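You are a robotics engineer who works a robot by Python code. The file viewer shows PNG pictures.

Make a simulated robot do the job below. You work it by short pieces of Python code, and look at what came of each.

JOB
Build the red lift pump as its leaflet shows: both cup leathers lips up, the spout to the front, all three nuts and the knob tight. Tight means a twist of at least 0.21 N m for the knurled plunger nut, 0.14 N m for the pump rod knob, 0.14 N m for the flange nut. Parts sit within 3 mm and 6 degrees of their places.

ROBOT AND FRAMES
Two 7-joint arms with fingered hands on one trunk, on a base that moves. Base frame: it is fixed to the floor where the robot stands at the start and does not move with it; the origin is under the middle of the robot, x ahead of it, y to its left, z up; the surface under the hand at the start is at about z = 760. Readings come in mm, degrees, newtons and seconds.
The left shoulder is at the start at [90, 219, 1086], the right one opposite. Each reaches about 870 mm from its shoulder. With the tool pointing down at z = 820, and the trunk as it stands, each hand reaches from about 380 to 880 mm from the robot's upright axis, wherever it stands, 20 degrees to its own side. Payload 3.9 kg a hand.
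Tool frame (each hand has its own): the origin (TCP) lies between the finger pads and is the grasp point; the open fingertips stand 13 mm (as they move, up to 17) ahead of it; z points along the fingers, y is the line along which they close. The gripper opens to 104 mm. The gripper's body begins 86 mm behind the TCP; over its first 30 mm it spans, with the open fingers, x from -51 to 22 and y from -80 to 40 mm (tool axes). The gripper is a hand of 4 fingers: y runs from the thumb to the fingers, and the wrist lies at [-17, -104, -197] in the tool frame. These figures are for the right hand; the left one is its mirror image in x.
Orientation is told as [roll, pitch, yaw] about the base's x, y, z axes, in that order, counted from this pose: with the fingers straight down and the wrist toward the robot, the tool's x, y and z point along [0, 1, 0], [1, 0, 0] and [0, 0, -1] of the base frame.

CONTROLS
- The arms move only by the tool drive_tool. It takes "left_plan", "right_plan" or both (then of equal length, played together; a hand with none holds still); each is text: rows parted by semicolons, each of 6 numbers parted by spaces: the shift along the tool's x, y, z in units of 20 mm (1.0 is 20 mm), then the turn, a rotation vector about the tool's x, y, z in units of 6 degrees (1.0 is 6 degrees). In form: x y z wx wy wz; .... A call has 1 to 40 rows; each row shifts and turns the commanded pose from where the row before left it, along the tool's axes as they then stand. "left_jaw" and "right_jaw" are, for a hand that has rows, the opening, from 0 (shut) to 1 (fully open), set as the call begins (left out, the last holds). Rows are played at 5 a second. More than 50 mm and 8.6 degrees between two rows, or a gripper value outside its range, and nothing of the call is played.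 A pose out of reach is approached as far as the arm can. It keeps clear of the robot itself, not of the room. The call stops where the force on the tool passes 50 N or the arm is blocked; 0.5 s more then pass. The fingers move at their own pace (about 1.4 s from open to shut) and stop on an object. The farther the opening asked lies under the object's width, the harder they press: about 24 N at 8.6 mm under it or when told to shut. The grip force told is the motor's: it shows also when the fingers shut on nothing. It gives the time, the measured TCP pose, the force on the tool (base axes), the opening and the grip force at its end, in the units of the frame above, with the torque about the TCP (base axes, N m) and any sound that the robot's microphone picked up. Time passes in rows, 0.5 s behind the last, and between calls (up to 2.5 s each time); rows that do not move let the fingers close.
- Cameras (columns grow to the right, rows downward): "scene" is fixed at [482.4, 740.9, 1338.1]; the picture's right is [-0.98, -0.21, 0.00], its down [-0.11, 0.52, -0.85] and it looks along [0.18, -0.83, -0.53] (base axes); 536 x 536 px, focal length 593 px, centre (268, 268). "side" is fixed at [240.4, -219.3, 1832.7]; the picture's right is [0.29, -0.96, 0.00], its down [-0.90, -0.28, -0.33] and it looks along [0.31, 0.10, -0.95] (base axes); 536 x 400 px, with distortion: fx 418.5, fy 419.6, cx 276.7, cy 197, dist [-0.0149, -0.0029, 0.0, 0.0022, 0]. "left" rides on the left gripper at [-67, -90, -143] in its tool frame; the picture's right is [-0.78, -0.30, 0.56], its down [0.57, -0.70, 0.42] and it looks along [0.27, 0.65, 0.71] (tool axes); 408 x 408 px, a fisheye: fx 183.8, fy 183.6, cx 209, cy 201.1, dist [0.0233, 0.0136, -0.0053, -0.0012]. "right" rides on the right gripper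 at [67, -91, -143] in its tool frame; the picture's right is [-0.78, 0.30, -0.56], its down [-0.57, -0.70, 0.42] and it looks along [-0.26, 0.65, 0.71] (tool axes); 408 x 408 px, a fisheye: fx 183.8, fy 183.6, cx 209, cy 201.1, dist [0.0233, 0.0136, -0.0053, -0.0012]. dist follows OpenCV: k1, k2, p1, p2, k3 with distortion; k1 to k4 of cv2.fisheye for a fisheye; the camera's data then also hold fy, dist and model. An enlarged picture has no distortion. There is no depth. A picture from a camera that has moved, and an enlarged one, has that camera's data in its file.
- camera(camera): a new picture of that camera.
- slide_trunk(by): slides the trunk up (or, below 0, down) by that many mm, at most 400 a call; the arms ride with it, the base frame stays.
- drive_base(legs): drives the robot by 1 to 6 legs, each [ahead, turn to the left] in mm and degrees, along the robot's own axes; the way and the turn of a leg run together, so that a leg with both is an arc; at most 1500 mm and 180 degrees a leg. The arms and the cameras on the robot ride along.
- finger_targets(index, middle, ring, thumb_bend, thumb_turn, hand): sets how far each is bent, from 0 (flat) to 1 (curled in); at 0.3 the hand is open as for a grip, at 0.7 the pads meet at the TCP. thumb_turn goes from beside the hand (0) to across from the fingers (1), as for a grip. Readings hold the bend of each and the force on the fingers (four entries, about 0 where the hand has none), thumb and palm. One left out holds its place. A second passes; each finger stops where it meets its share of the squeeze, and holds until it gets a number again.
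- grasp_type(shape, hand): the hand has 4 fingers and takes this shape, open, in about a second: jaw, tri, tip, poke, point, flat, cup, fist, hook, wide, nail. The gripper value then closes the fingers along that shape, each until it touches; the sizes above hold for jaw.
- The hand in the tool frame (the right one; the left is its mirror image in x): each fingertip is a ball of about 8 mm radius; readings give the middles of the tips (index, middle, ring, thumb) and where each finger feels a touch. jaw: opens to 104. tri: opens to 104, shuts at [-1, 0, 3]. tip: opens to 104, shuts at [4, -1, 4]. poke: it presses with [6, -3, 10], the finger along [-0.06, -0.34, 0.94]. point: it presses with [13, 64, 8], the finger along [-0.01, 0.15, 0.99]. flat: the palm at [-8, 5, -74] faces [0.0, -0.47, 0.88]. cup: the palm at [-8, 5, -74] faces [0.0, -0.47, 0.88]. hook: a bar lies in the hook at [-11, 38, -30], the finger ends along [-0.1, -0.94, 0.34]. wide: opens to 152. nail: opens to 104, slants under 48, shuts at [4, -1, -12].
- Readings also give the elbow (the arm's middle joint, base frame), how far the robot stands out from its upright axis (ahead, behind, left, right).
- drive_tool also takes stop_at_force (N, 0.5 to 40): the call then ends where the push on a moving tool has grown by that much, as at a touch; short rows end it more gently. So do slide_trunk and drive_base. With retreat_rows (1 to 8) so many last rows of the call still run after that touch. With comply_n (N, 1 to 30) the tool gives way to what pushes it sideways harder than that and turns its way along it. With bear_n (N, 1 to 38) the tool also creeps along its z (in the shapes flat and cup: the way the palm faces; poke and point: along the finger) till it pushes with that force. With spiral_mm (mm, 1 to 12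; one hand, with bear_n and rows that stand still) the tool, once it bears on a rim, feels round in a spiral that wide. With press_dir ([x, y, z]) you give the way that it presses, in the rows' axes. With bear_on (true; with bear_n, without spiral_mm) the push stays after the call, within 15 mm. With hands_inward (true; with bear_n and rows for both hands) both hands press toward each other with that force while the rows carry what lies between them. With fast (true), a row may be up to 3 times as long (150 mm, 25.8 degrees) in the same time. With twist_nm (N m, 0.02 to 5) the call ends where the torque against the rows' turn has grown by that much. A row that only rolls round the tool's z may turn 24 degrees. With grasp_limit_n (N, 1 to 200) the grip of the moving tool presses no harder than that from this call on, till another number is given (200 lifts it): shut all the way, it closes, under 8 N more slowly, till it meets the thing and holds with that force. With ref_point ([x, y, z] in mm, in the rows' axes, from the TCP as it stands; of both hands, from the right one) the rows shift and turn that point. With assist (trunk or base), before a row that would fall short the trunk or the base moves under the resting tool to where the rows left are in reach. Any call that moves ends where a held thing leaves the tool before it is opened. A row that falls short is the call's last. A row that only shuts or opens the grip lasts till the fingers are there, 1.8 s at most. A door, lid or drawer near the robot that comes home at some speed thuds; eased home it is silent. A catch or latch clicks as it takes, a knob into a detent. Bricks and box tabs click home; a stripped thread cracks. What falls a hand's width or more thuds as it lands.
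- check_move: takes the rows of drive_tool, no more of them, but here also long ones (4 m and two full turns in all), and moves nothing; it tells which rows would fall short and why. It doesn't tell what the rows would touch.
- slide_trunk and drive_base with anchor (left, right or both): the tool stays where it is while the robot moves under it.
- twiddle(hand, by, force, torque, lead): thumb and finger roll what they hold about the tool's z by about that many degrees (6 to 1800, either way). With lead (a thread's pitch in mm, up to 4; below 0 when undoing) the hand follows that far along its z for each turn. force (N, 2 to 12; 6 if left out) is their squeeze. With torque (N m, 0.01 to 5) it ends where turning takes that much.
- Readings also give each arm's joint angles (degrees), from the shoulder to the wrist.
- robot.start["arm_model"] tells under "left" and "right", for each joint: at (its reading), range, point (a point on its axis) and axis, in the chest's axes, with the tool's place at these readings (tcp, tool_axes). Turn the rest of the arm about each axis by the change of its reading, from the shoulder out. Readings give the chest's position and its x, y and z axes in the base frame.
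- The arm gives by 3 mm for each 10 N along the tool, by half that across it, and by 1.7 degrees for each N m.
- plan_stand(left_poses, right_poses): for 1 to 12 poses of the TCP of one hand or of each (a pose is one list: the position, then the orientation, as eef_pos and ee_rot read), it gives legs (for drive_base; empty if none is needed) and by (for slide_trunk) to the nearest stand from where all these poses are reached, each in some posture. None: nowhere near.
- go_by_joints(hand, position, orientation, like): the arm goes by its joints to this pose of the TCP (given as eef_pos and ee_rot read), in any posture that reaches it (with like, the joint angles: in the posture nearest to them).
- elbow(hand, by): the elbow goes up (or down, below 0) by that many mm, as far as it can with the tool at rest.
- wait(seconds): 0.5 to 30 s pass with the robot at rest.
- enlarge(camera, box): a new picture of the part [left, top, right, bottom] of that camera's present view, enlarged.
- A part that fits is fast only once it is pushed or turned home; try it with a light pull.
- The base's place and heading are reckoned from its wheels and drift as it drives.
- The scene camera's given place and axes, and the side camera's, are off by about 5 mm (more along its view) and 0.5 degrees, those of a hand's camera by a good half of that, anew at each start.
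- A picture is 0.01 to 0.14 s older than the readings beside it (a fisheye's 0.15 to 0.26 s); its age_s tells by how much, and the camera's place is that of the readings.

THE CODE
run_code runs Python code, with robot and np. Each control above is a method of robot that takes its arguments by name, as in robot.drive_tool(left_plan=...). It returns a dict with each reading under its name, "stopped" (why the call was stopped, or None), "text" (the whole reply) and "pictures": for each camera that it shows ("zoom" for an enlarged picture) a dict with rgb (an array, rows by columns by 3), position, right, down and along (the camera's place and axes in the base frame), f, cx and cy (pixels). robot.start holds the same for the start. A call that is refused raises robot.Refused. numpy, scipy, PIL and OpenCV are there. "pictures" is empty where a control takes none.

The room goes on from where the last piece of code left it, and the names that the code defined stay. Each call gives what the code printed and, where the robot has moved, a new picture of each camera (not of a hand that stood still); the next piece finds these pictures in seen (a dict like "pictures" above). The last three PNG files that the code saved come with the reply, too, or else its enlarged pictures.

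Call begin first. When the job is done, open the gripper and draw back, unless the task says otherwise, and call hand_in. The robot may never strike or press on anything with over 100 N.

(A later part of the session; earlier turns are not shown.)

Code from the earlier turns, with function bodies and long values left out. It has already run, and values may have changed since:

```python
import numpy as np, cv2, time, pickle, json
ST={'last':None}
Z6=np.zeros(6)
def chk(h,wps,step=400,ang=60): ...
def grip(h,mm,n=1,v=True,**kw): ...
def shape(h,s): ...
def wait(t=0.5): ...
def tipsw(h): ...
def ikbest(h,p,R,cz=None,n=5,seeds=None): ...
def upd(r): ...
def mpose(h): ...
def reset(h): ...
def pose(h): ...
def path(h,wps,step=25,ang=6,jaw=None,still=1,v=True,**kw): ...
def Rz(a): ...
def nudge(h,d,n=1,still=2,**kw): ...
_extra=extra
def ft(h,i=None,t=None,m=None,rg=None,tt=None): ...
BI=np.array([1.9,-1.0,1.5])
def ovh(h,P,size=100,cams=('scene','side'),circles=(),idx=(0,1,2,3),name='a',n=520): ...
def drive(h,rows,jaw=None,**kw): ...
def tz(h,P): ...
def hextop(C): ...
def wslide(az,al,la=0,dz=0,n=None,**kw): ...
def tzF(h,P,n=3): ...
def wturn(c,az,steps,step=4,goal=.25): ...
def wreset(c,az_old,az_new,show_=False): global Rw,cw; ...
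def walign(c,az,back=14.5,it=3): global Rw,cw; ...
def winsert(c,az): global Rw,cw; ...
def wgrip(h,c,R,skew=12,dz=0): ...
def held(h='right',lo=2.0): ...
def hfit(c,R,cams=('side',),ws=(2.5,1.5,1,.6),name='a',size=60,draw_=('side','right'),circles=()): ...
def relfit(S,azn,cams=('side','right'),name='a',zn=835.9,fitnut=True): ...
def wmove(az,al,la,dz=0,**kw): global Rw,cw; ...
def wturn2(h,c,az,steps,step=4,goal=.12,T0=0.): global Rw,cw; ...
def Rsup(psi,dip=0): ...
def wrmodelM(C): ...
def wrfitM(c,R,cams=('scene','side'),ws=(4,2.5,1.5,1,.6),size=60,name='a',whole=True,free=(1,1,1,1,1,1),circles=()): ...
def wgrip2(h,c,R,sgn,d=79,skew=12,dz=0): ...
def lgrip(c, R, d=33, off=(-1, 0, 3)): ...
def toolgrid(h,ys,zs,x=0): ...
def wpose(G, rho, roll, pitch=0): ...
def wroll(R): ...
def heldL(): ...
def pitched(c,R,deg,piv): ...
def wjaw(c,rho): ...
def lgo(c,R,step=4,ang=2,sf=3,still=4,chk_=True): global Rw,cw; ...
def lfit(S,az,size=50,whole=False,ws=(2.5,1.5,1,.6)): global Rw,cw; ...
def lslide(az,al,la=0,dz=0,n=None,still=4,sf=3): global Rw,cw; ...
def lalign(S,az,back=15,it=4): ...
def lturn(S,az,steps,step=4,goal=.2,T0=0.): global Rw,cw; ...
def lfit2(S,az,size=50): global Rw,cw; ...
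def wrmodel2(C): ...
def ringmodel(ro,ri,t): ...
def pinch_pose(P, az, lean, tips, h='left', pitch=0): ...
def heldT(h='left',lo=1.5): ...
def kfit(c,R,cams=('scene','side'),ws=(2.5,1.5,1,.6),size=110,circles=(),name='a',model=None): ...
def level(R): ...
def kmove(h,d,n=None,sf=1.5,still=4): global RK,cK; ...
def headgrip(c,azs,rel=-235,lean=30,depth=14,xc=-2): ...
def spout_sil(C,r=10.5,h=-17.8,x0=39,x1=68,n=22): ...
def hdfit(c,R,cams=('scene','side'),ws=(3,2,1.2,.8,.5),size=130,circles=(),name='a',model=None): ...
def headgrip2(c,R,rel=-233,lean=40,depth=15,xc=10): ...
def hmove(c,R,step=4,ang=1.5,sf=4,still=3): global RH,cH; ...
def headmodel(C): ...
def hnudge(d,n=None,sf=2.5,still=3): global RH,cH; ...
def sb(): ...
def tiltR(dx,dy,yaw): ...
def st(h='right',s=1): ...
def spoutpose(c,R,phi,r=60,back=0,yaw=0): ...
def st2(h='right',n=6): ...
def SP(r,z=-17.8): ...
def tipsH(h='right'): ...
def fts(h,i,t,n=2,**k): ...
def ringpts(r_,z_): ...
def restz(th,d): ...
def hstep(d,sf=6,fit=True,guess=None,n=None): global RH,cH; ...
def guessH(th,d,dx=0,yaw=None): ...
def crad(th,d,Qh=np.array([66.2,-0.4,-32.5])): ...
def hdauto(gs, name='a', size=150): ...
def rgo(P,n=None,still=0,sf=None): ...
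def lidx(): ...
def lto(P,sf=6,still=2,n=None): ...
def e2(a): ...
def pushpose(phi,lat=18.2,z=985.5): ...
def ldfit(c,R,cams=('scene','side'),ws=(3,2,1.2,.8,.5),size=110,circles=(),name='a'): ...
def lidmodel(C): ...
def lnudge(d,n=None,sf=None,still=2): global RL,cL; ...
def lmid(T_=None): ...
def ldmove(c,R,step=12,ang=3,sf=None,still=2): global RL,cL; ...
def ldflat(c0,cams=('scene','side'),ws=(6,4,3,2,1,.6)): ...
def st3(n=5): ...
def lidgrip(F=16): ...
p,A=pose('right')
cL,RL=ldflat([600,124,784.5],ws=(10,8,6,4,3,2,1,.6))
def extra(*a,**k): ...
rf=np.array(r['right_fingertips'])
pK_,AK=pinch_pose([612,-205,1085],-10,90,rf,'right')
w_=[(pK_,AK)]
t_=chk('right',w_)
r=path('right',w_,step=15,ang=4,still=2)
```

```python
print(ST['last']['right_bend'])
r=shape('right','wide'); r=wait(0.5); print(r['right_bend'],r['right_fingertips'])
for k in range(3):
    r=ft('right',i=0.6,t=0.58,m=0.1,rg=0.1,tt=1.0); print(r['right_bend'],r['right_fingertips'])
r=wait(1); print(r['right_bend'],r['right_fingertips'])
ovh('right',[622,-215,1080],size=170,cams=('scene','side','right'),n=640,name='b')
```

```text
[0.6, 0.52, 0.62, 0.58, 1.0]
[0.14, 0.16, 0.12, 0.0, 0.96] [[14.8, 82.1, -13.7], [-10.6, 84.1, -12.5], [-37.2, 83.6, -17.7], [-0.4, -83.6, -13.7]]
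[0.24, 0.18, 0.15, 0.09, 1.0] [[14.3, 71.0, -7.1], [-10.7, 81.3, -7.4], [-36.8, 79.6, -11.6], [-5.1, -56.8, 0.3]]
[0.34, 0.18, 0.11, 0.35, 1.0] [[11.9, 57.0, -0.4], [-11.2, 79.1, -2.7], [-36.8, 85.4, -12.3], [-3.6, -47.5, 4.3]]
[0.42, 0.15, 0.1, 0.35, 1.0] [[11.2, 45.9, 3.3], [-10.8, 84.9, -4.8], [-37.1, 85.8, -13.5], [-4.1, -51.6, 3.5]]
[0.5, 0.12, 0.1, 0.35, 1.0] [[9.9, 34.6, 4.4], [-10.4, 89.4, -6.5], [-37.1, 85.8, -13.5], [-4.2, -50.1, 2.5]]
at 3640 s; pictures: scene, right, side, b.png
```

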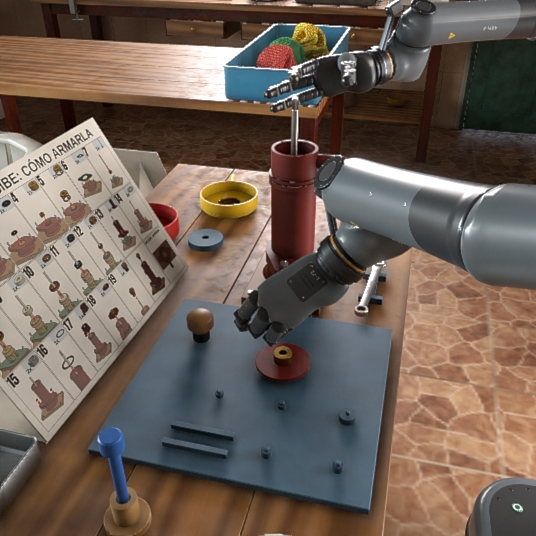

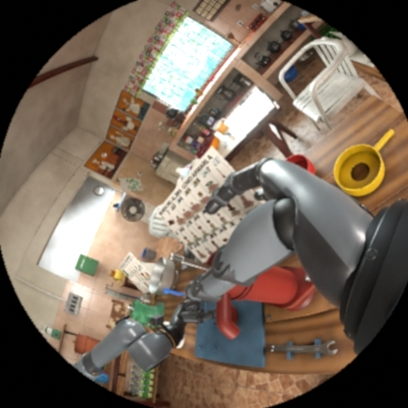

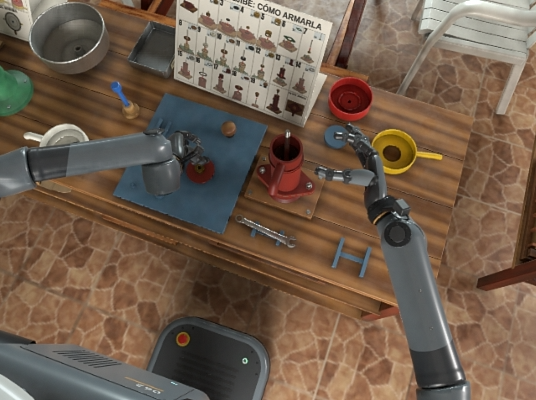

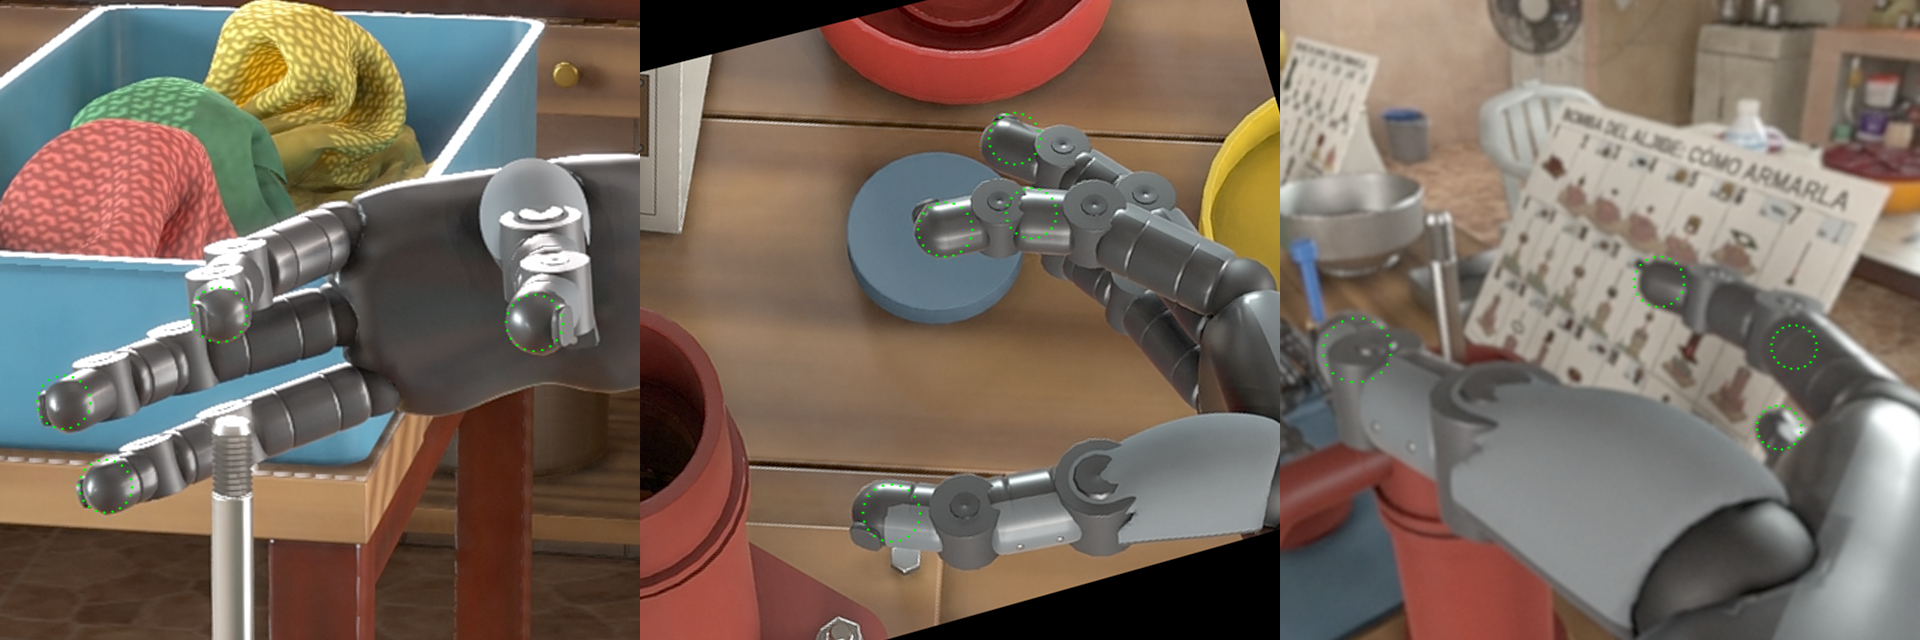

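```python
r=drive('right',[Z6],grasp_limit_n=24)
for k in range(3):
    r=ft('right',i=0.59,t=0.59); print(r['right_bend'],r['right_fingertips'])
r=wait(1); print(r['right_bend'],r['right_fingertips']); rf=np.array(r['right_fingertips'])
pK_,AK=pinch_pose([618,-205,1085],-5,90,rf,'right')
w_=[(pK_,AK)]; t_=chk('right',w_); assert 'every row' in t_,t_
r=path('right',w_,step=15,ang=4,still=2); print(tipsw('right')+BI)
ovh('right',[622,-225,1082],size=130,cams=('scene','side','right'),n=640,name='b')
```

```text
[0.59, 0.1, 0.1, 0.51, 1.0] [[8.4, 22.2, 3.8], [-10.9, 92.0, -6.8], [-37.1, 85.8, -13.5], [-0.4, -22.9, 2.1]]
[0.59, 0.1, 0.1, 0.6, 1.0] [[8.4, 22.2, 3.8], [-10.9, 92.0, -6.8], [-37.1, 85.8, -13.5], [-0.4, -22.9, 2.1]]
[0.59, 0.1, 0.1, 0.6, 1.0] [[8.4, 22.2, 3.8], [-10.9, 92.0, -6.8], [-37.1, 85.8, -13.5], [-0.4, -22.9, 2.1]]
[0.59, 0.1, 0.1, 0.6, 1.0] [[8.4, 22.2, 3.8], [-10.9, 92.0, -6.8], [-37.1, 85.8, -13.5], [-0.4, -22.9, 2.1]]
r t=3645.8 p=[615.9, -208.1, 1081.4] rpy=[89.9, 10.9, -7.3] F=[0.0, 0.0, 0.4] T=[0.01, 0.0, -0.02] w=30.4 g=0.3 ff=[0.0, 0.0, 0.1, 0.1, 0.0, 0.1] j5:23
[[ 641.09 -207.44 1085.65]
 [ 704.1  -226.17 1053.46]
 [ 692.27 -231.49 1028.93]
 [ 595.29 -203.37 1085.6 ]]
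at 3646 s; pictures: scene, right, side, b.png
```

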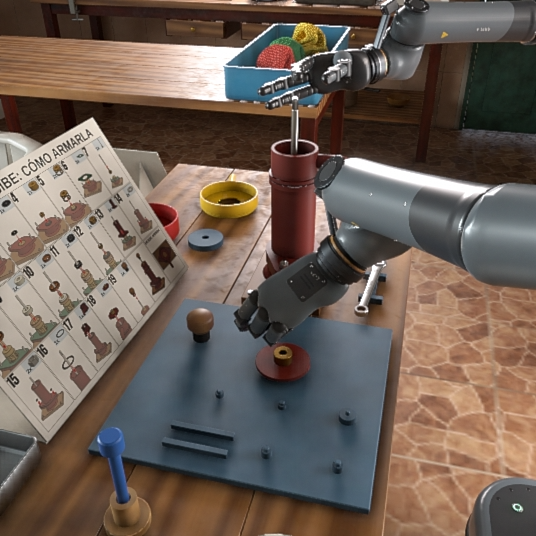

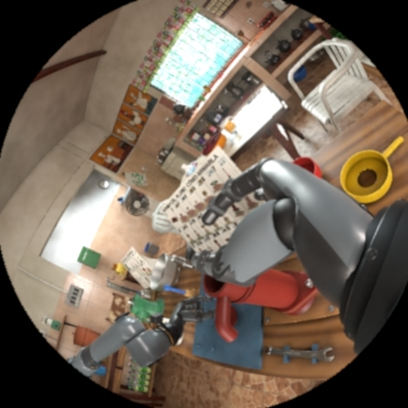

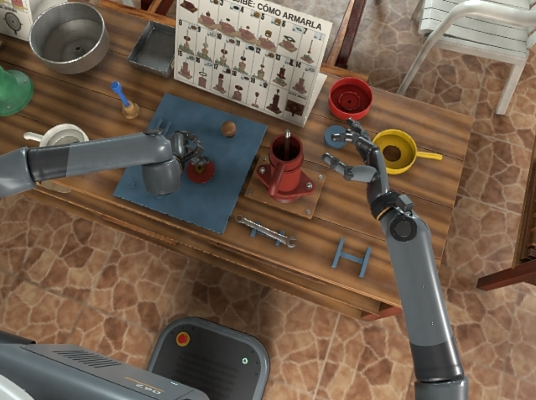

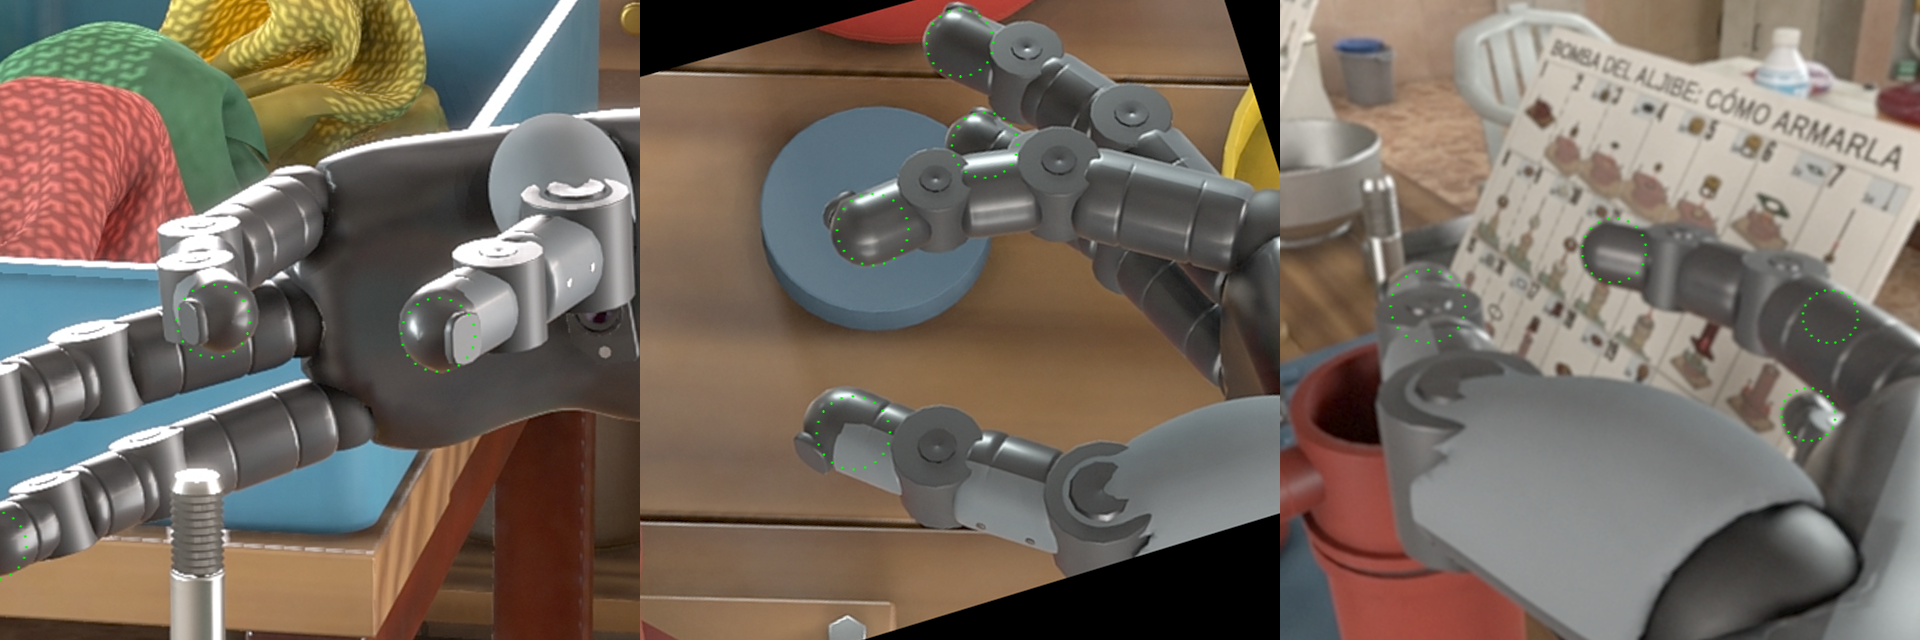

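```python
lidgrip(16)
cL=cL.copy(); RL=np.eye(3)
r=lnudge([0,0,10],n=3,still=2)
r=ldmove([640,40,840],RL,step=12)
cL,RL=ldfit(cL,RL,cams=('scene','side'),ws=(5,3,2,1.2,.8,.5)); print(lmid()-cL)
```

```text
[ 0.97 -0.37 14.94]
[-0.13  0.43  9.26] [0.2, 0.0, 0.0, 0.1, 4.2, 0.0]
l t=3651.1 p=[594.8, 128.0, 792.5] rpy=[-29.9, 5.0, 51.0] F=[0.7, -0.8, 4.4] T=[-0.14, 0.11, 0.05] w=17.5 g=15.7 ff=[14.9, 0.0, 0.0, 0.0, 19.7, 0.0] j5:8
   tips=[[-8.2, 15.0, 4.0], [10.8, -3.1, -52.1], [29.8, -7.9, -59.9], [-0.4, -20.2, 3.1]] bend=[0.64, 0.97, 0.99, 0.62, 1.0]
[ 0.36 -0.27  8.75]
None F [-0.19, 0.25, -2.89] ff [16.0, 0.0, 0.0, 0.0, 16.2, 0.1] w 16.6
None F [-0.14, -0.39, -3.26] ff [15.9, 0.0, 0.0, 0.0, 15.8, 0.0] w 16.4
fit c [639.03  39.26 836.63] tilt(dx,dy deg) [ 0.87 -1.5 ] yaw 0.01 n 362 med 0.07
[-0.15  1.51  9.11]
at 3655 s; pictures: scene, left, side, a.png
```

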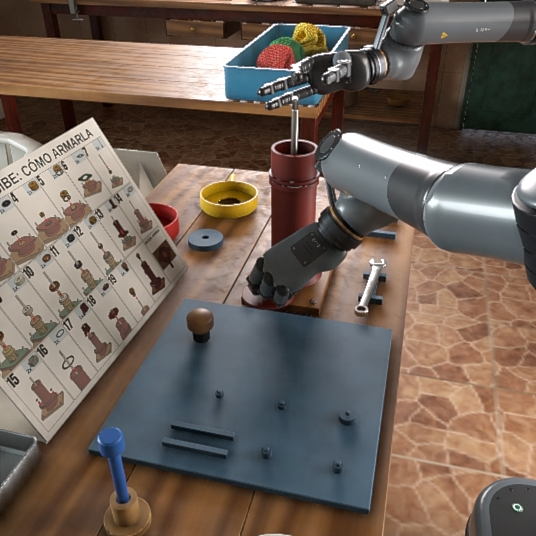

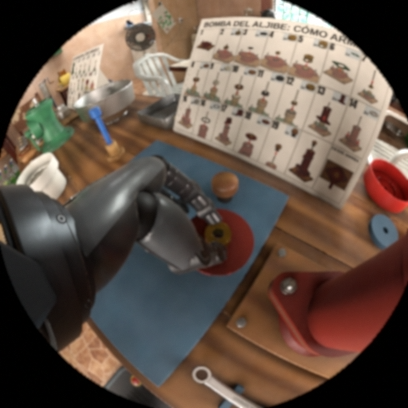

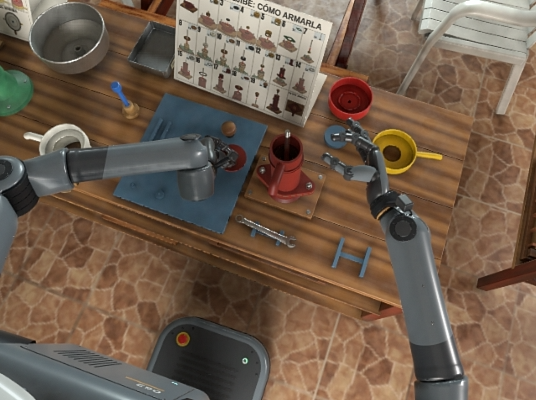

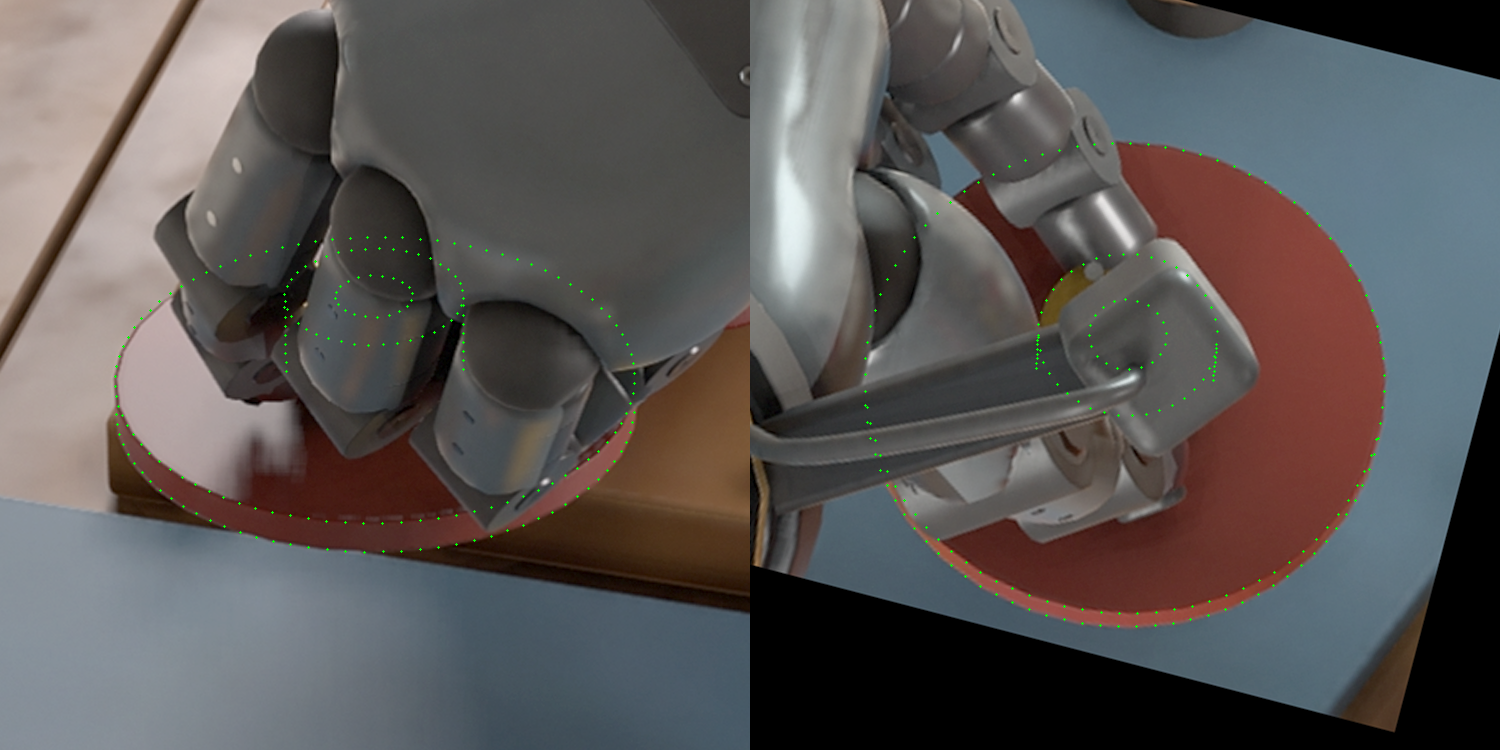

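```python
RA=np.array([628.2,-111.9])
def forkpose(z,ahead=17,az=-5,xy=None):
    xy=RA if xy is None else np.array(xy)
    return pinch_pose(np.r_[xy+ahead*e2(az+90),z],az,90,rf,'right')
pK_,AK=forkpose(1097)
w_=[(pK_+[0,-70,4],AK),(pK_,AK)]; t_=chk('right',w_+[forkpose(1015)]); assert 'every row' in t_,t_
r=path('right',w_,step=15,ang=4,still=1); print(tipsw('right')+BI)
RL=level(RL)@RL.T@RL if 0 else RL
r=ldmove([640,30,1000],Rz(-15)@level(RL),step=16,still=0)
r=ldmove([635,10,1135],Rz(-15)@RL,step=16,still=0)
r=ldmove([*RA,1132],RL,step=12,still=2)
cL,RL=ldfit(cL,RL,cams=('scene','side'),ws=(5,3,2,1.2,.8,.5),size=140); print(lmid()-cL)
```

```text
r t=3657.2 p=[627.2, -97.5, 1090.1] rpy=[89.9, 10.9, -7.3] F=[-0.6, -0.1, -0.2] T=[-0.01, -0.02, 0.05] w=30.4 g=0.1 ff=[0.1, 0.1, 0.1, 0.1, 0.0, 0.0] j5:30
[[ 652.66  -97.25 1096.49]
 [ 715.66 -115.98 1064.3 ]
 [ 703.83 -121.3  1039.77]
 [ 606.86  -93.18 1096.44]]
None F None ff [15.9, 0.1, 0.0, 0.0, 15.9, 0.0] w 16.4
None F None ff [15.9, 0.0, 0.1, 0.0, 15.7, 0.0] w 16.4
None F [0.12, -0.1, -3.58] ff [15.9, 0.0, 0.0, 0.0, 15.8, 0.0] w 16.4
fit c [ 629.11 -111.21 1130.6 ] tilt(dx,dy deg) [ 1.1  -2.75] yaw -29.82 n 376 med 0.1
[ 1.04  0.28 11.7 ]
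at 3665 s; pictures: scene, right, left, side, a.png
```

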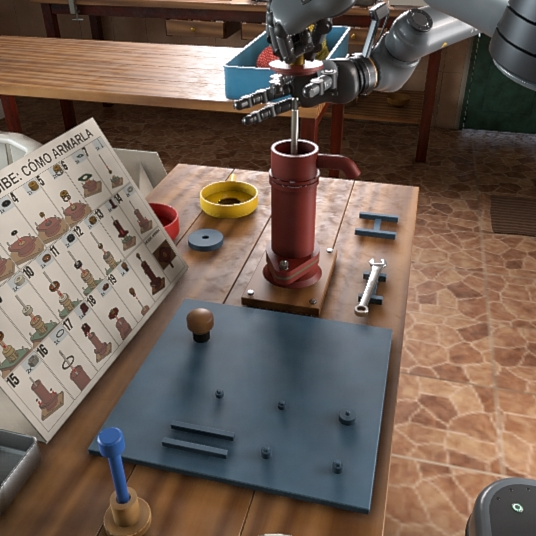

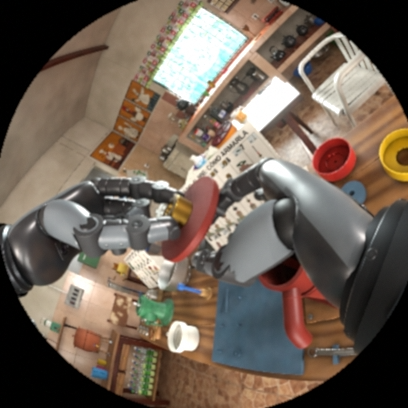

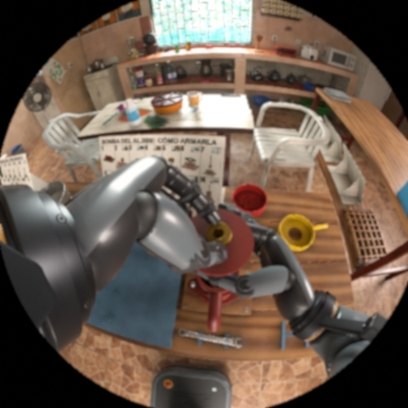

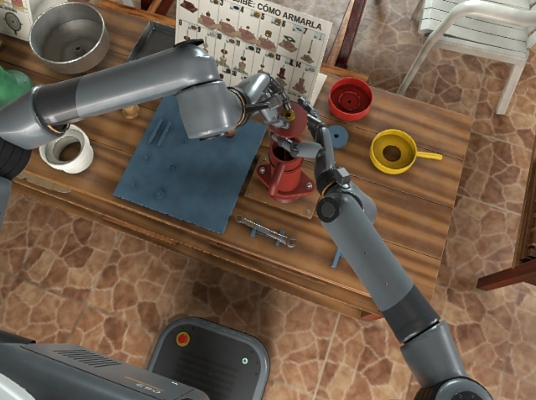

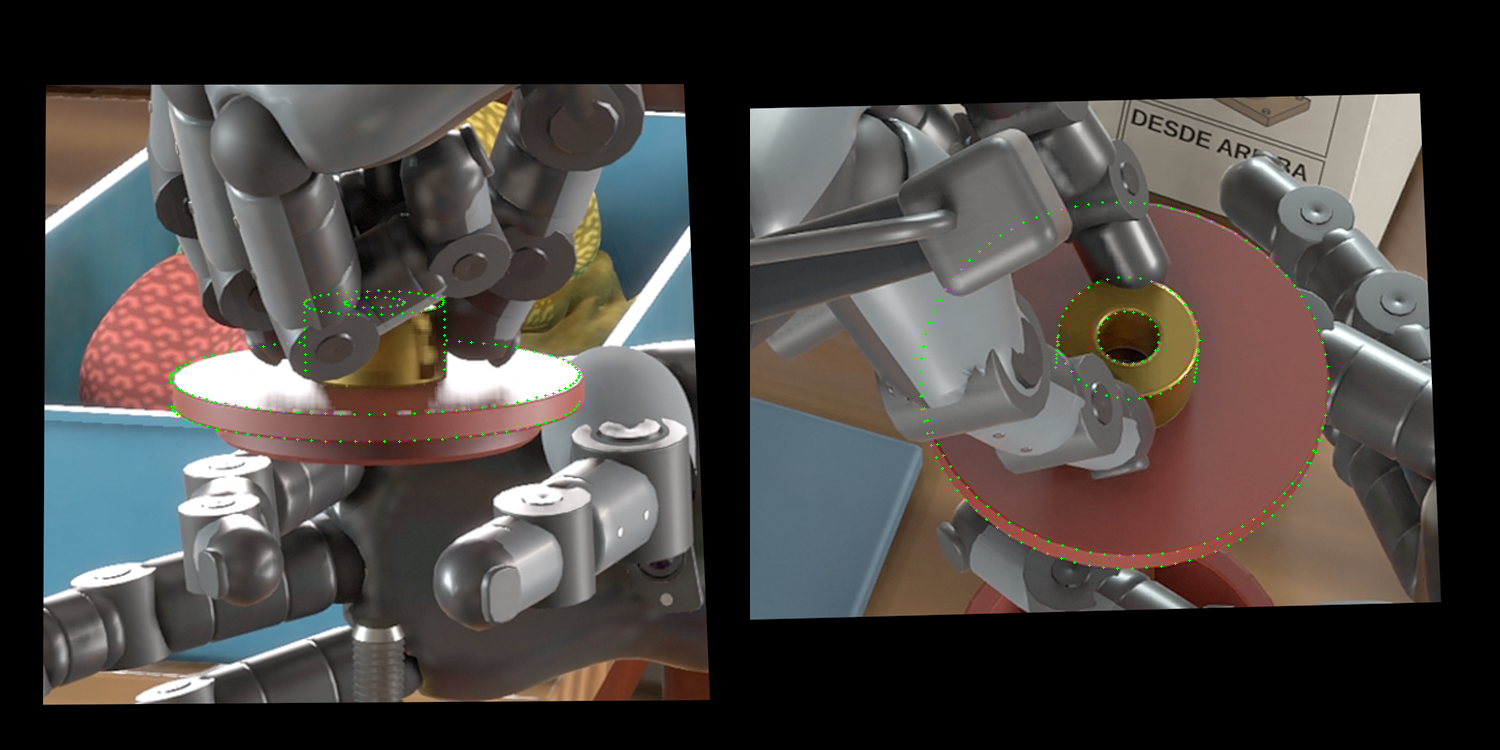

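```python
r=lnudge([-0.8,-0.7,-18],n=12,sf=2,still=2)
print(r['right_mean force'] if 'right_mean force' in r else r['right_contact_force'],r['right_finger forces'],r['right_touch'] if 'right_touch' in r else None)
st3(2)
cL,RL=ldfit(cL,RL,cams=('scene','side'),ws=(3,2,1.2,.8,.5),size=120); print(lmid()-cL)
```

```text
>> stopped in row 12 (left hand): the force on the tool changed by as much as was asked; the commanded pose now lies on the row's line, as far along as the tool got
stopped in row 12 (left hand): the force on the tool changed by as much as was asked; the commanded pose now lies on the row's line, as far along as the tool got F None ff [16.7, 0.0, 0.0, 0.1, 15.7, 0.1] w 16.6
[-0.2, -1.1, -1.0] [0.7, 0.0, 0.1, 0.1, 2.1, 0.0] [[17.1, 27.7, -12.5], None, None, [8.0, -29.4, -15.7]]
L [1.61, 0.1, -1.27] [2.9, 0.8, -0.2] [17.6, 15.4] [626.8, -102.9, 1125.9] | R [-2.3, 0.1, -0.1] [0.3, 0.1, 0.0, 3.1] 31.3
L [1.48, -0.41, -0.53] [0.8, 0.5, -0.9] [17.2, 16.0] [626.3, -103.2, 1125.6] | R [-0.5, 0.4, -0.6] [0.9, 0.1, 0.0, 1.9] 29.5
fit c [ 628.53 -111.85 1116.05] tilt(dx,dy deg) [ 1.53 -3.27] yaw -29.83 n 382 med 0.09
[ 0.51  1.92 10.44]
at 3669 s; pictures: scene, left, side, a.png
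```

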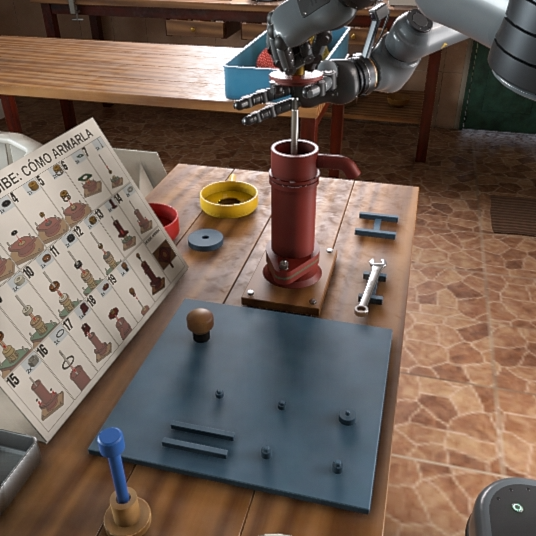

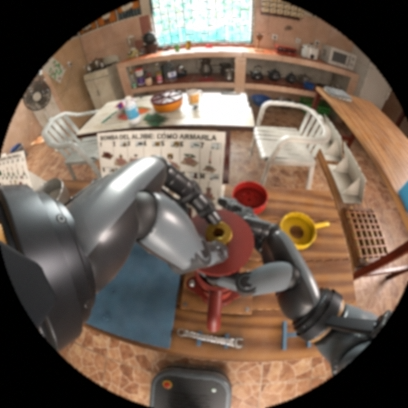

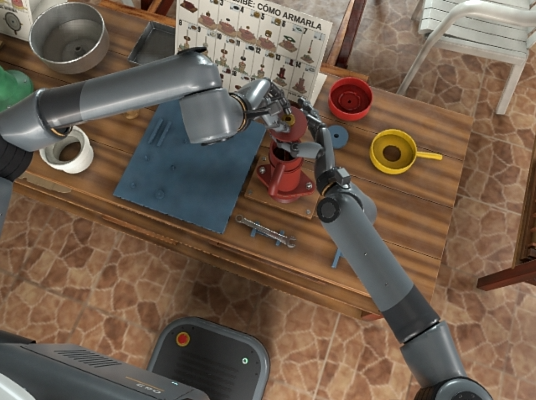

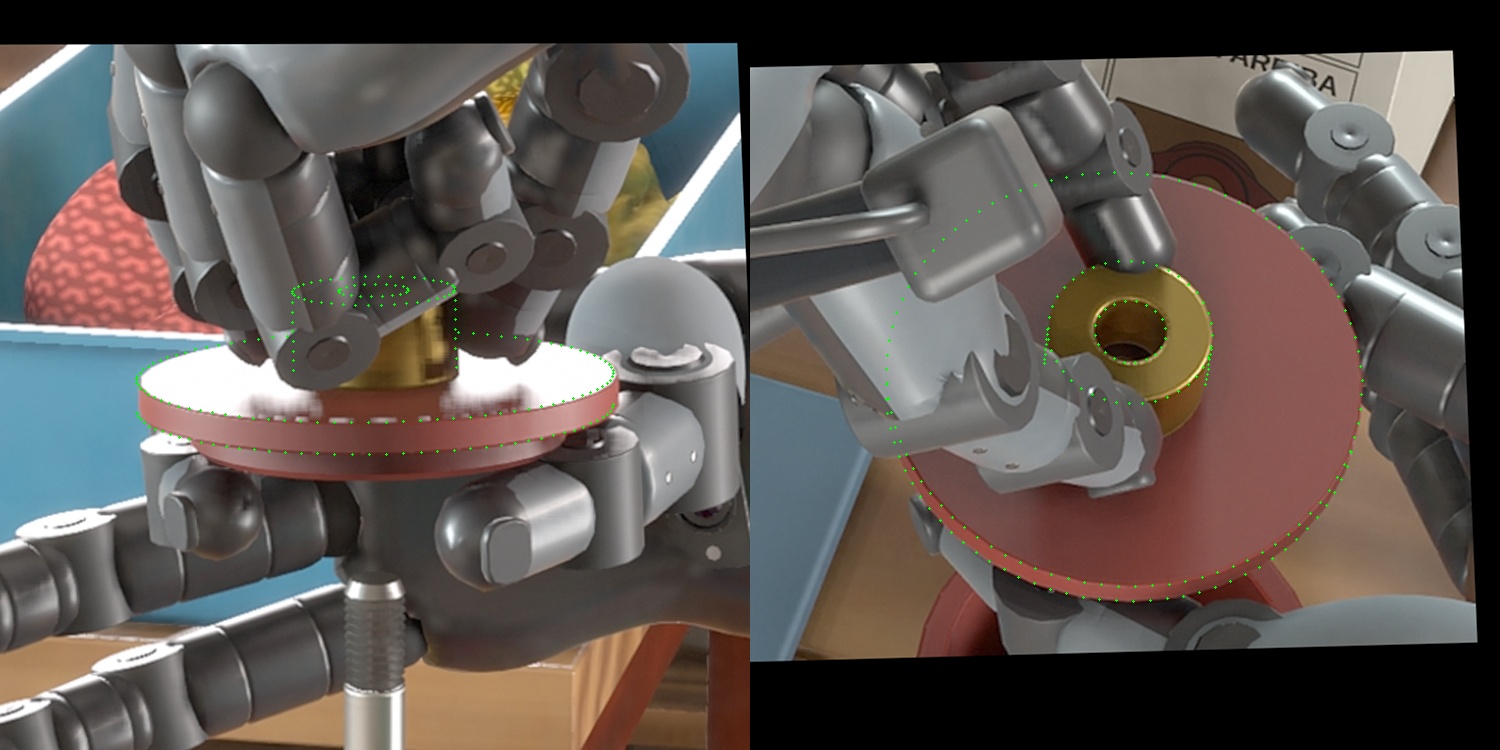

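```python
r=nudge('left',[0,0,-1],n=1,still=1)
r=grip('left',33,n=3)
st3(2); print(ST['last'].get('right_touch'),ST['last']['right_mean force'])
cL,RL=ldfit(cL,RL,cams=('scene','side'),ws=(4,3,2,1.2,.8,.5),size=120); print(lmid()-cL,'hole bottom',cL+RL@[0,0,-11.3]-np.r_[RA,1082.5])
```

```text
l t=3671.3 p=[626.3, -104.2, 1124.8] rpy=[-31.4, 5.5, 21.0] F=[-0.4, -1.0, 0.9] T=[-0.01, 0.0, 0.0] w=35.8 g=0.1 ff=[0.0, 0.0, 0.1, 0.1, 0.3, 0.0] j6:43
   tips=[[-9.1, 24.0, 3.7], [11.0, -3.7, -46.8], [29.8, -7.0, -53.6], [1.7, -28.5, 2.7]] bend=[0.58, 0.93, 0.95, 0.55, 1.0]
L [0.31, -0.12, 0.1] [0.8, 0.0, -0.2] [1.2, 0.0] [626.5, -104.2, 1124.7] | R [-1.6, -0.2, 0.8] [1.3, 0.0, 0.0, 2.6] 28.0
L [0.0, 0.16, -0.01] [0.7, 0.4, 0.1] [0.0, 0.1] [626.3, -104.5, 1125.1] | R [-0.5, -0.6, 0.4] [1.7, 0.0, 0.1, 1.8] 27.3
[[17.1, 30.2, -18.8], None, None, [8.2, -26.2, -14.7]] [-0.49, -0.03, 0.39]
fit c [ 633.19 -112.23 1115.13] tilt(dx,dy deg) [ 0.4  -2.49] yaw -29.84 n 374 med 0.09
[-4.14  1.   10.87] hole bottom [ 4.91  0.16 21.34]
at 3672 s; pictures: scene, left, side, a.png
```

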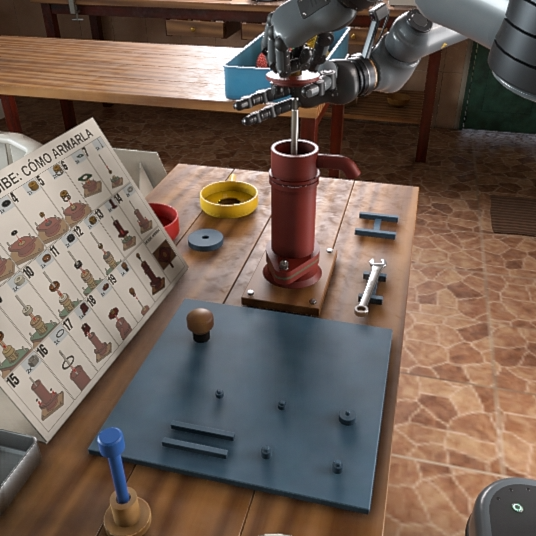

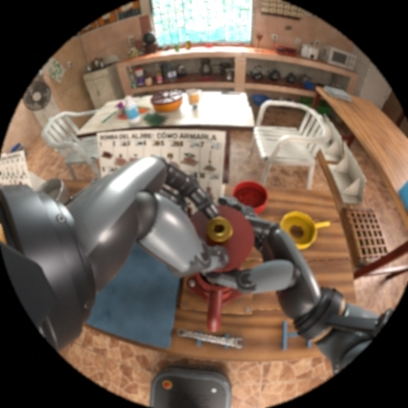

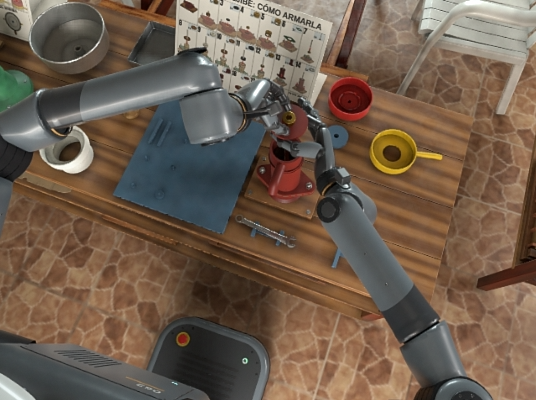

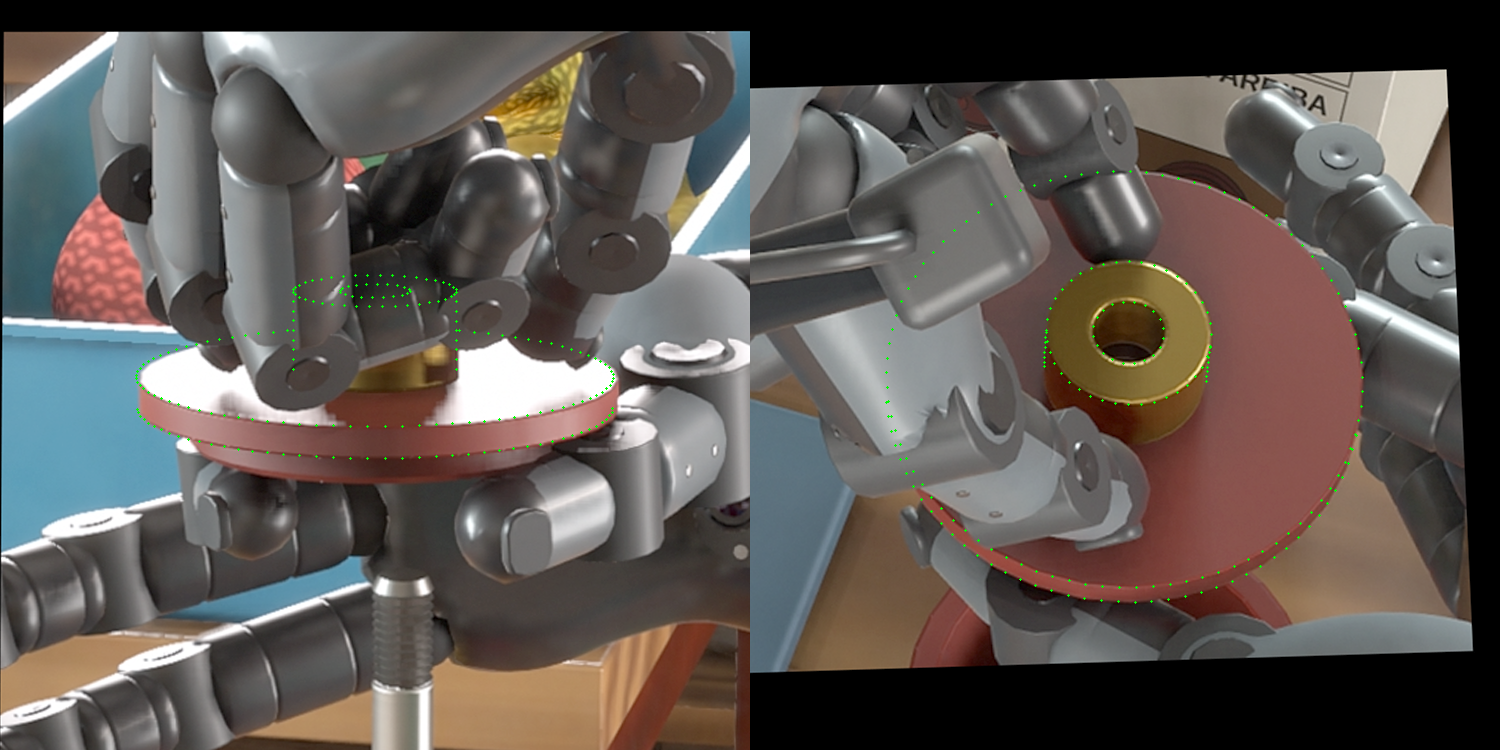

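```python
def nudge2(dl,dr,n=4,still=1,**kw):
    rows={}
    for h,d in (('left',dl),('right',dr)):
        R=mpose(h)[1]; row=np.r_[R.T@np.array(d,float)/20/n,0,0,0]
        rows[h+'_plan']='; '.join(' '.join('%.4f'%x for x in q) for q in [row]*n+[Z6]*still)
    r=upd(robot.drive_tool(**rows,**kw)); reset('left'); reset('right')
    print(r['stopped'],'L',r['left_contact_force'],[r['left_finger forces'][k] for k in (0,4)],'| R',r['right_contact_force'],[r['right_finger forces'][k] for k in (0,1,2,4)],r['right_gripper_width']); return r
def hole(): return (cL+RL@[0,0,-11.3]-np.r_[RA,1082.5]).round(2)
r=nudge2([-0.5,-0.3,-16],[-5,0,-16],n=5,still=1,left_jaw=30/104)
cL,RL=ldfit(cL+[-5,0,-16],RL,cams=('scene','side'),ws=(4,3,2,1.2,.8,.5),size=120); print(lmid()-cL,'hole bottom',hole())
```

```text
None L [-0.2, 0.5, 0.9] [0.1, 0.3] | R [0.3, 0.1, 0.1] [1.8, 0.0, 0.0, 1.7] 27.6
fit c [ 629.32 -113.04 1099.73] tilt(dx,dy deg) [ 0.54 -0.71] yaw -29.87 n 372 med 0.08
[-0.38  3.02 10.67] hole bottom [ 1.02 -1.    5.93]
at 3675 s; pictures: scene, right, left, side, a.png
```

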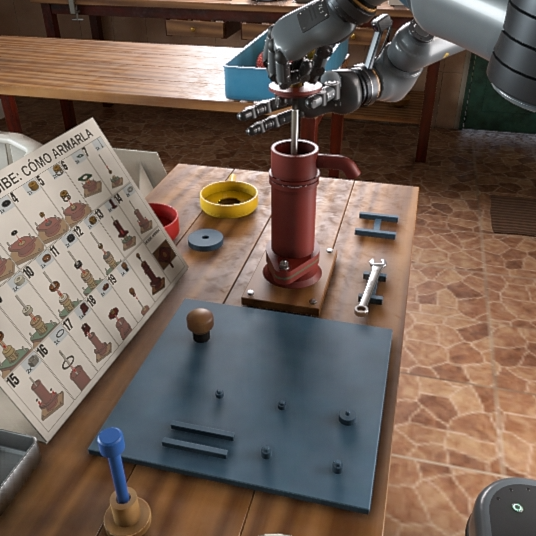

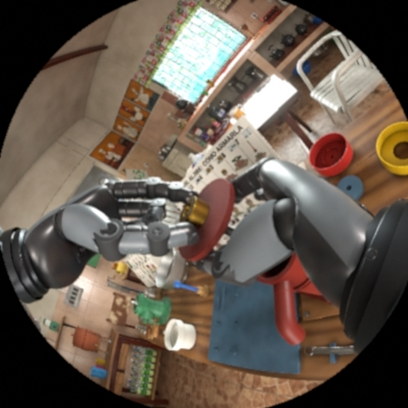

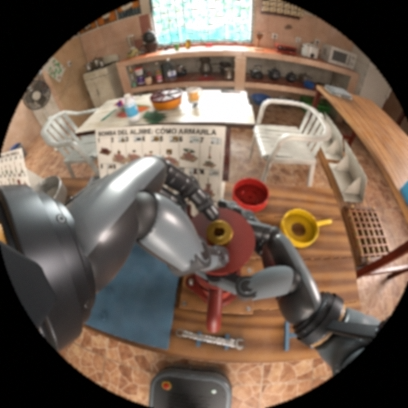

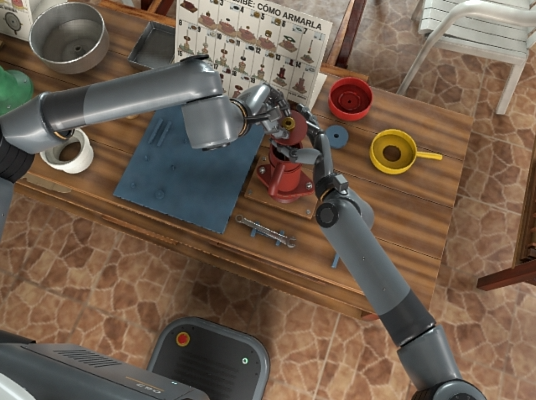

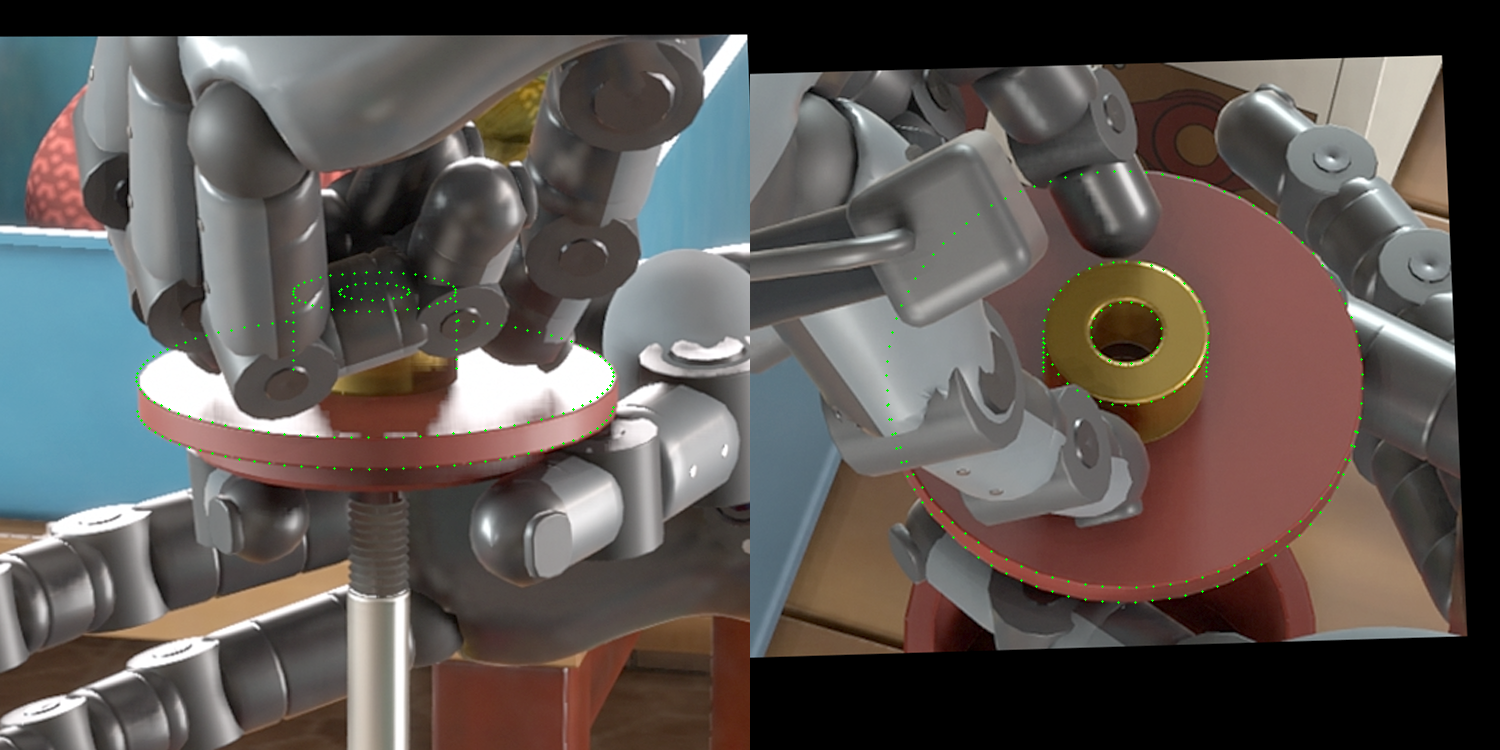

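```python
h_=hole()
r=nudge2([-0.8,-1.0,-2.5],[-h_[0],-h_[1],-2.5],n=2,still=1)
cL,RL=ldfit(cL+[-h_[0],-h_[1],-2.5],RL,ws=(2,1.2,.8,.5),size=120,name='b'); h_=hole(); print('hole',h_)
if np.hypot(*h_[:2])<1.3:
    r=nudge2([0,0,-17],[-h_[0]*.8,-h_[1]*.8,-17],n=6,still=1)
    cL,RL=ldfit(cL+[-h_[0],-h_[1],-17],RL,ws=(5,3,2,1.2,.8,.5),size=120); print('hole',hole(),lmid()-cL)
```

```text
None L [0.5, 0.5, 0.0] [0.0, 0.0] | R [-0.9, 0.3, -0.1] [1.8, 0.0, 0.0, 1.5] 27.6
fit c [ 628.7  -111.82 1097.53] tilt(dx,dy deg) [ 0.38 -1.12] yaw -29.87 n 377 med 0.08
hole [0.43 0.3  3.74]
None L [-0.2, -0.3, -0.2] [0.0, 0.1] | R [-1.3, 0.5, -0.1] [2.3, 0.0, 0.0, 1.4] 32.1
fit c [ 629.22 -113.1  1082.02] tilt(dx,dy deg) [-3.68 -1.78] yaw -29.9 n 345 med 0.06
hole [  1.74  -0.84 -11.75] [-2.27  1.07  7.99]
at 3677 s; pictures: scene, right, left, side, b.png, a.png
```

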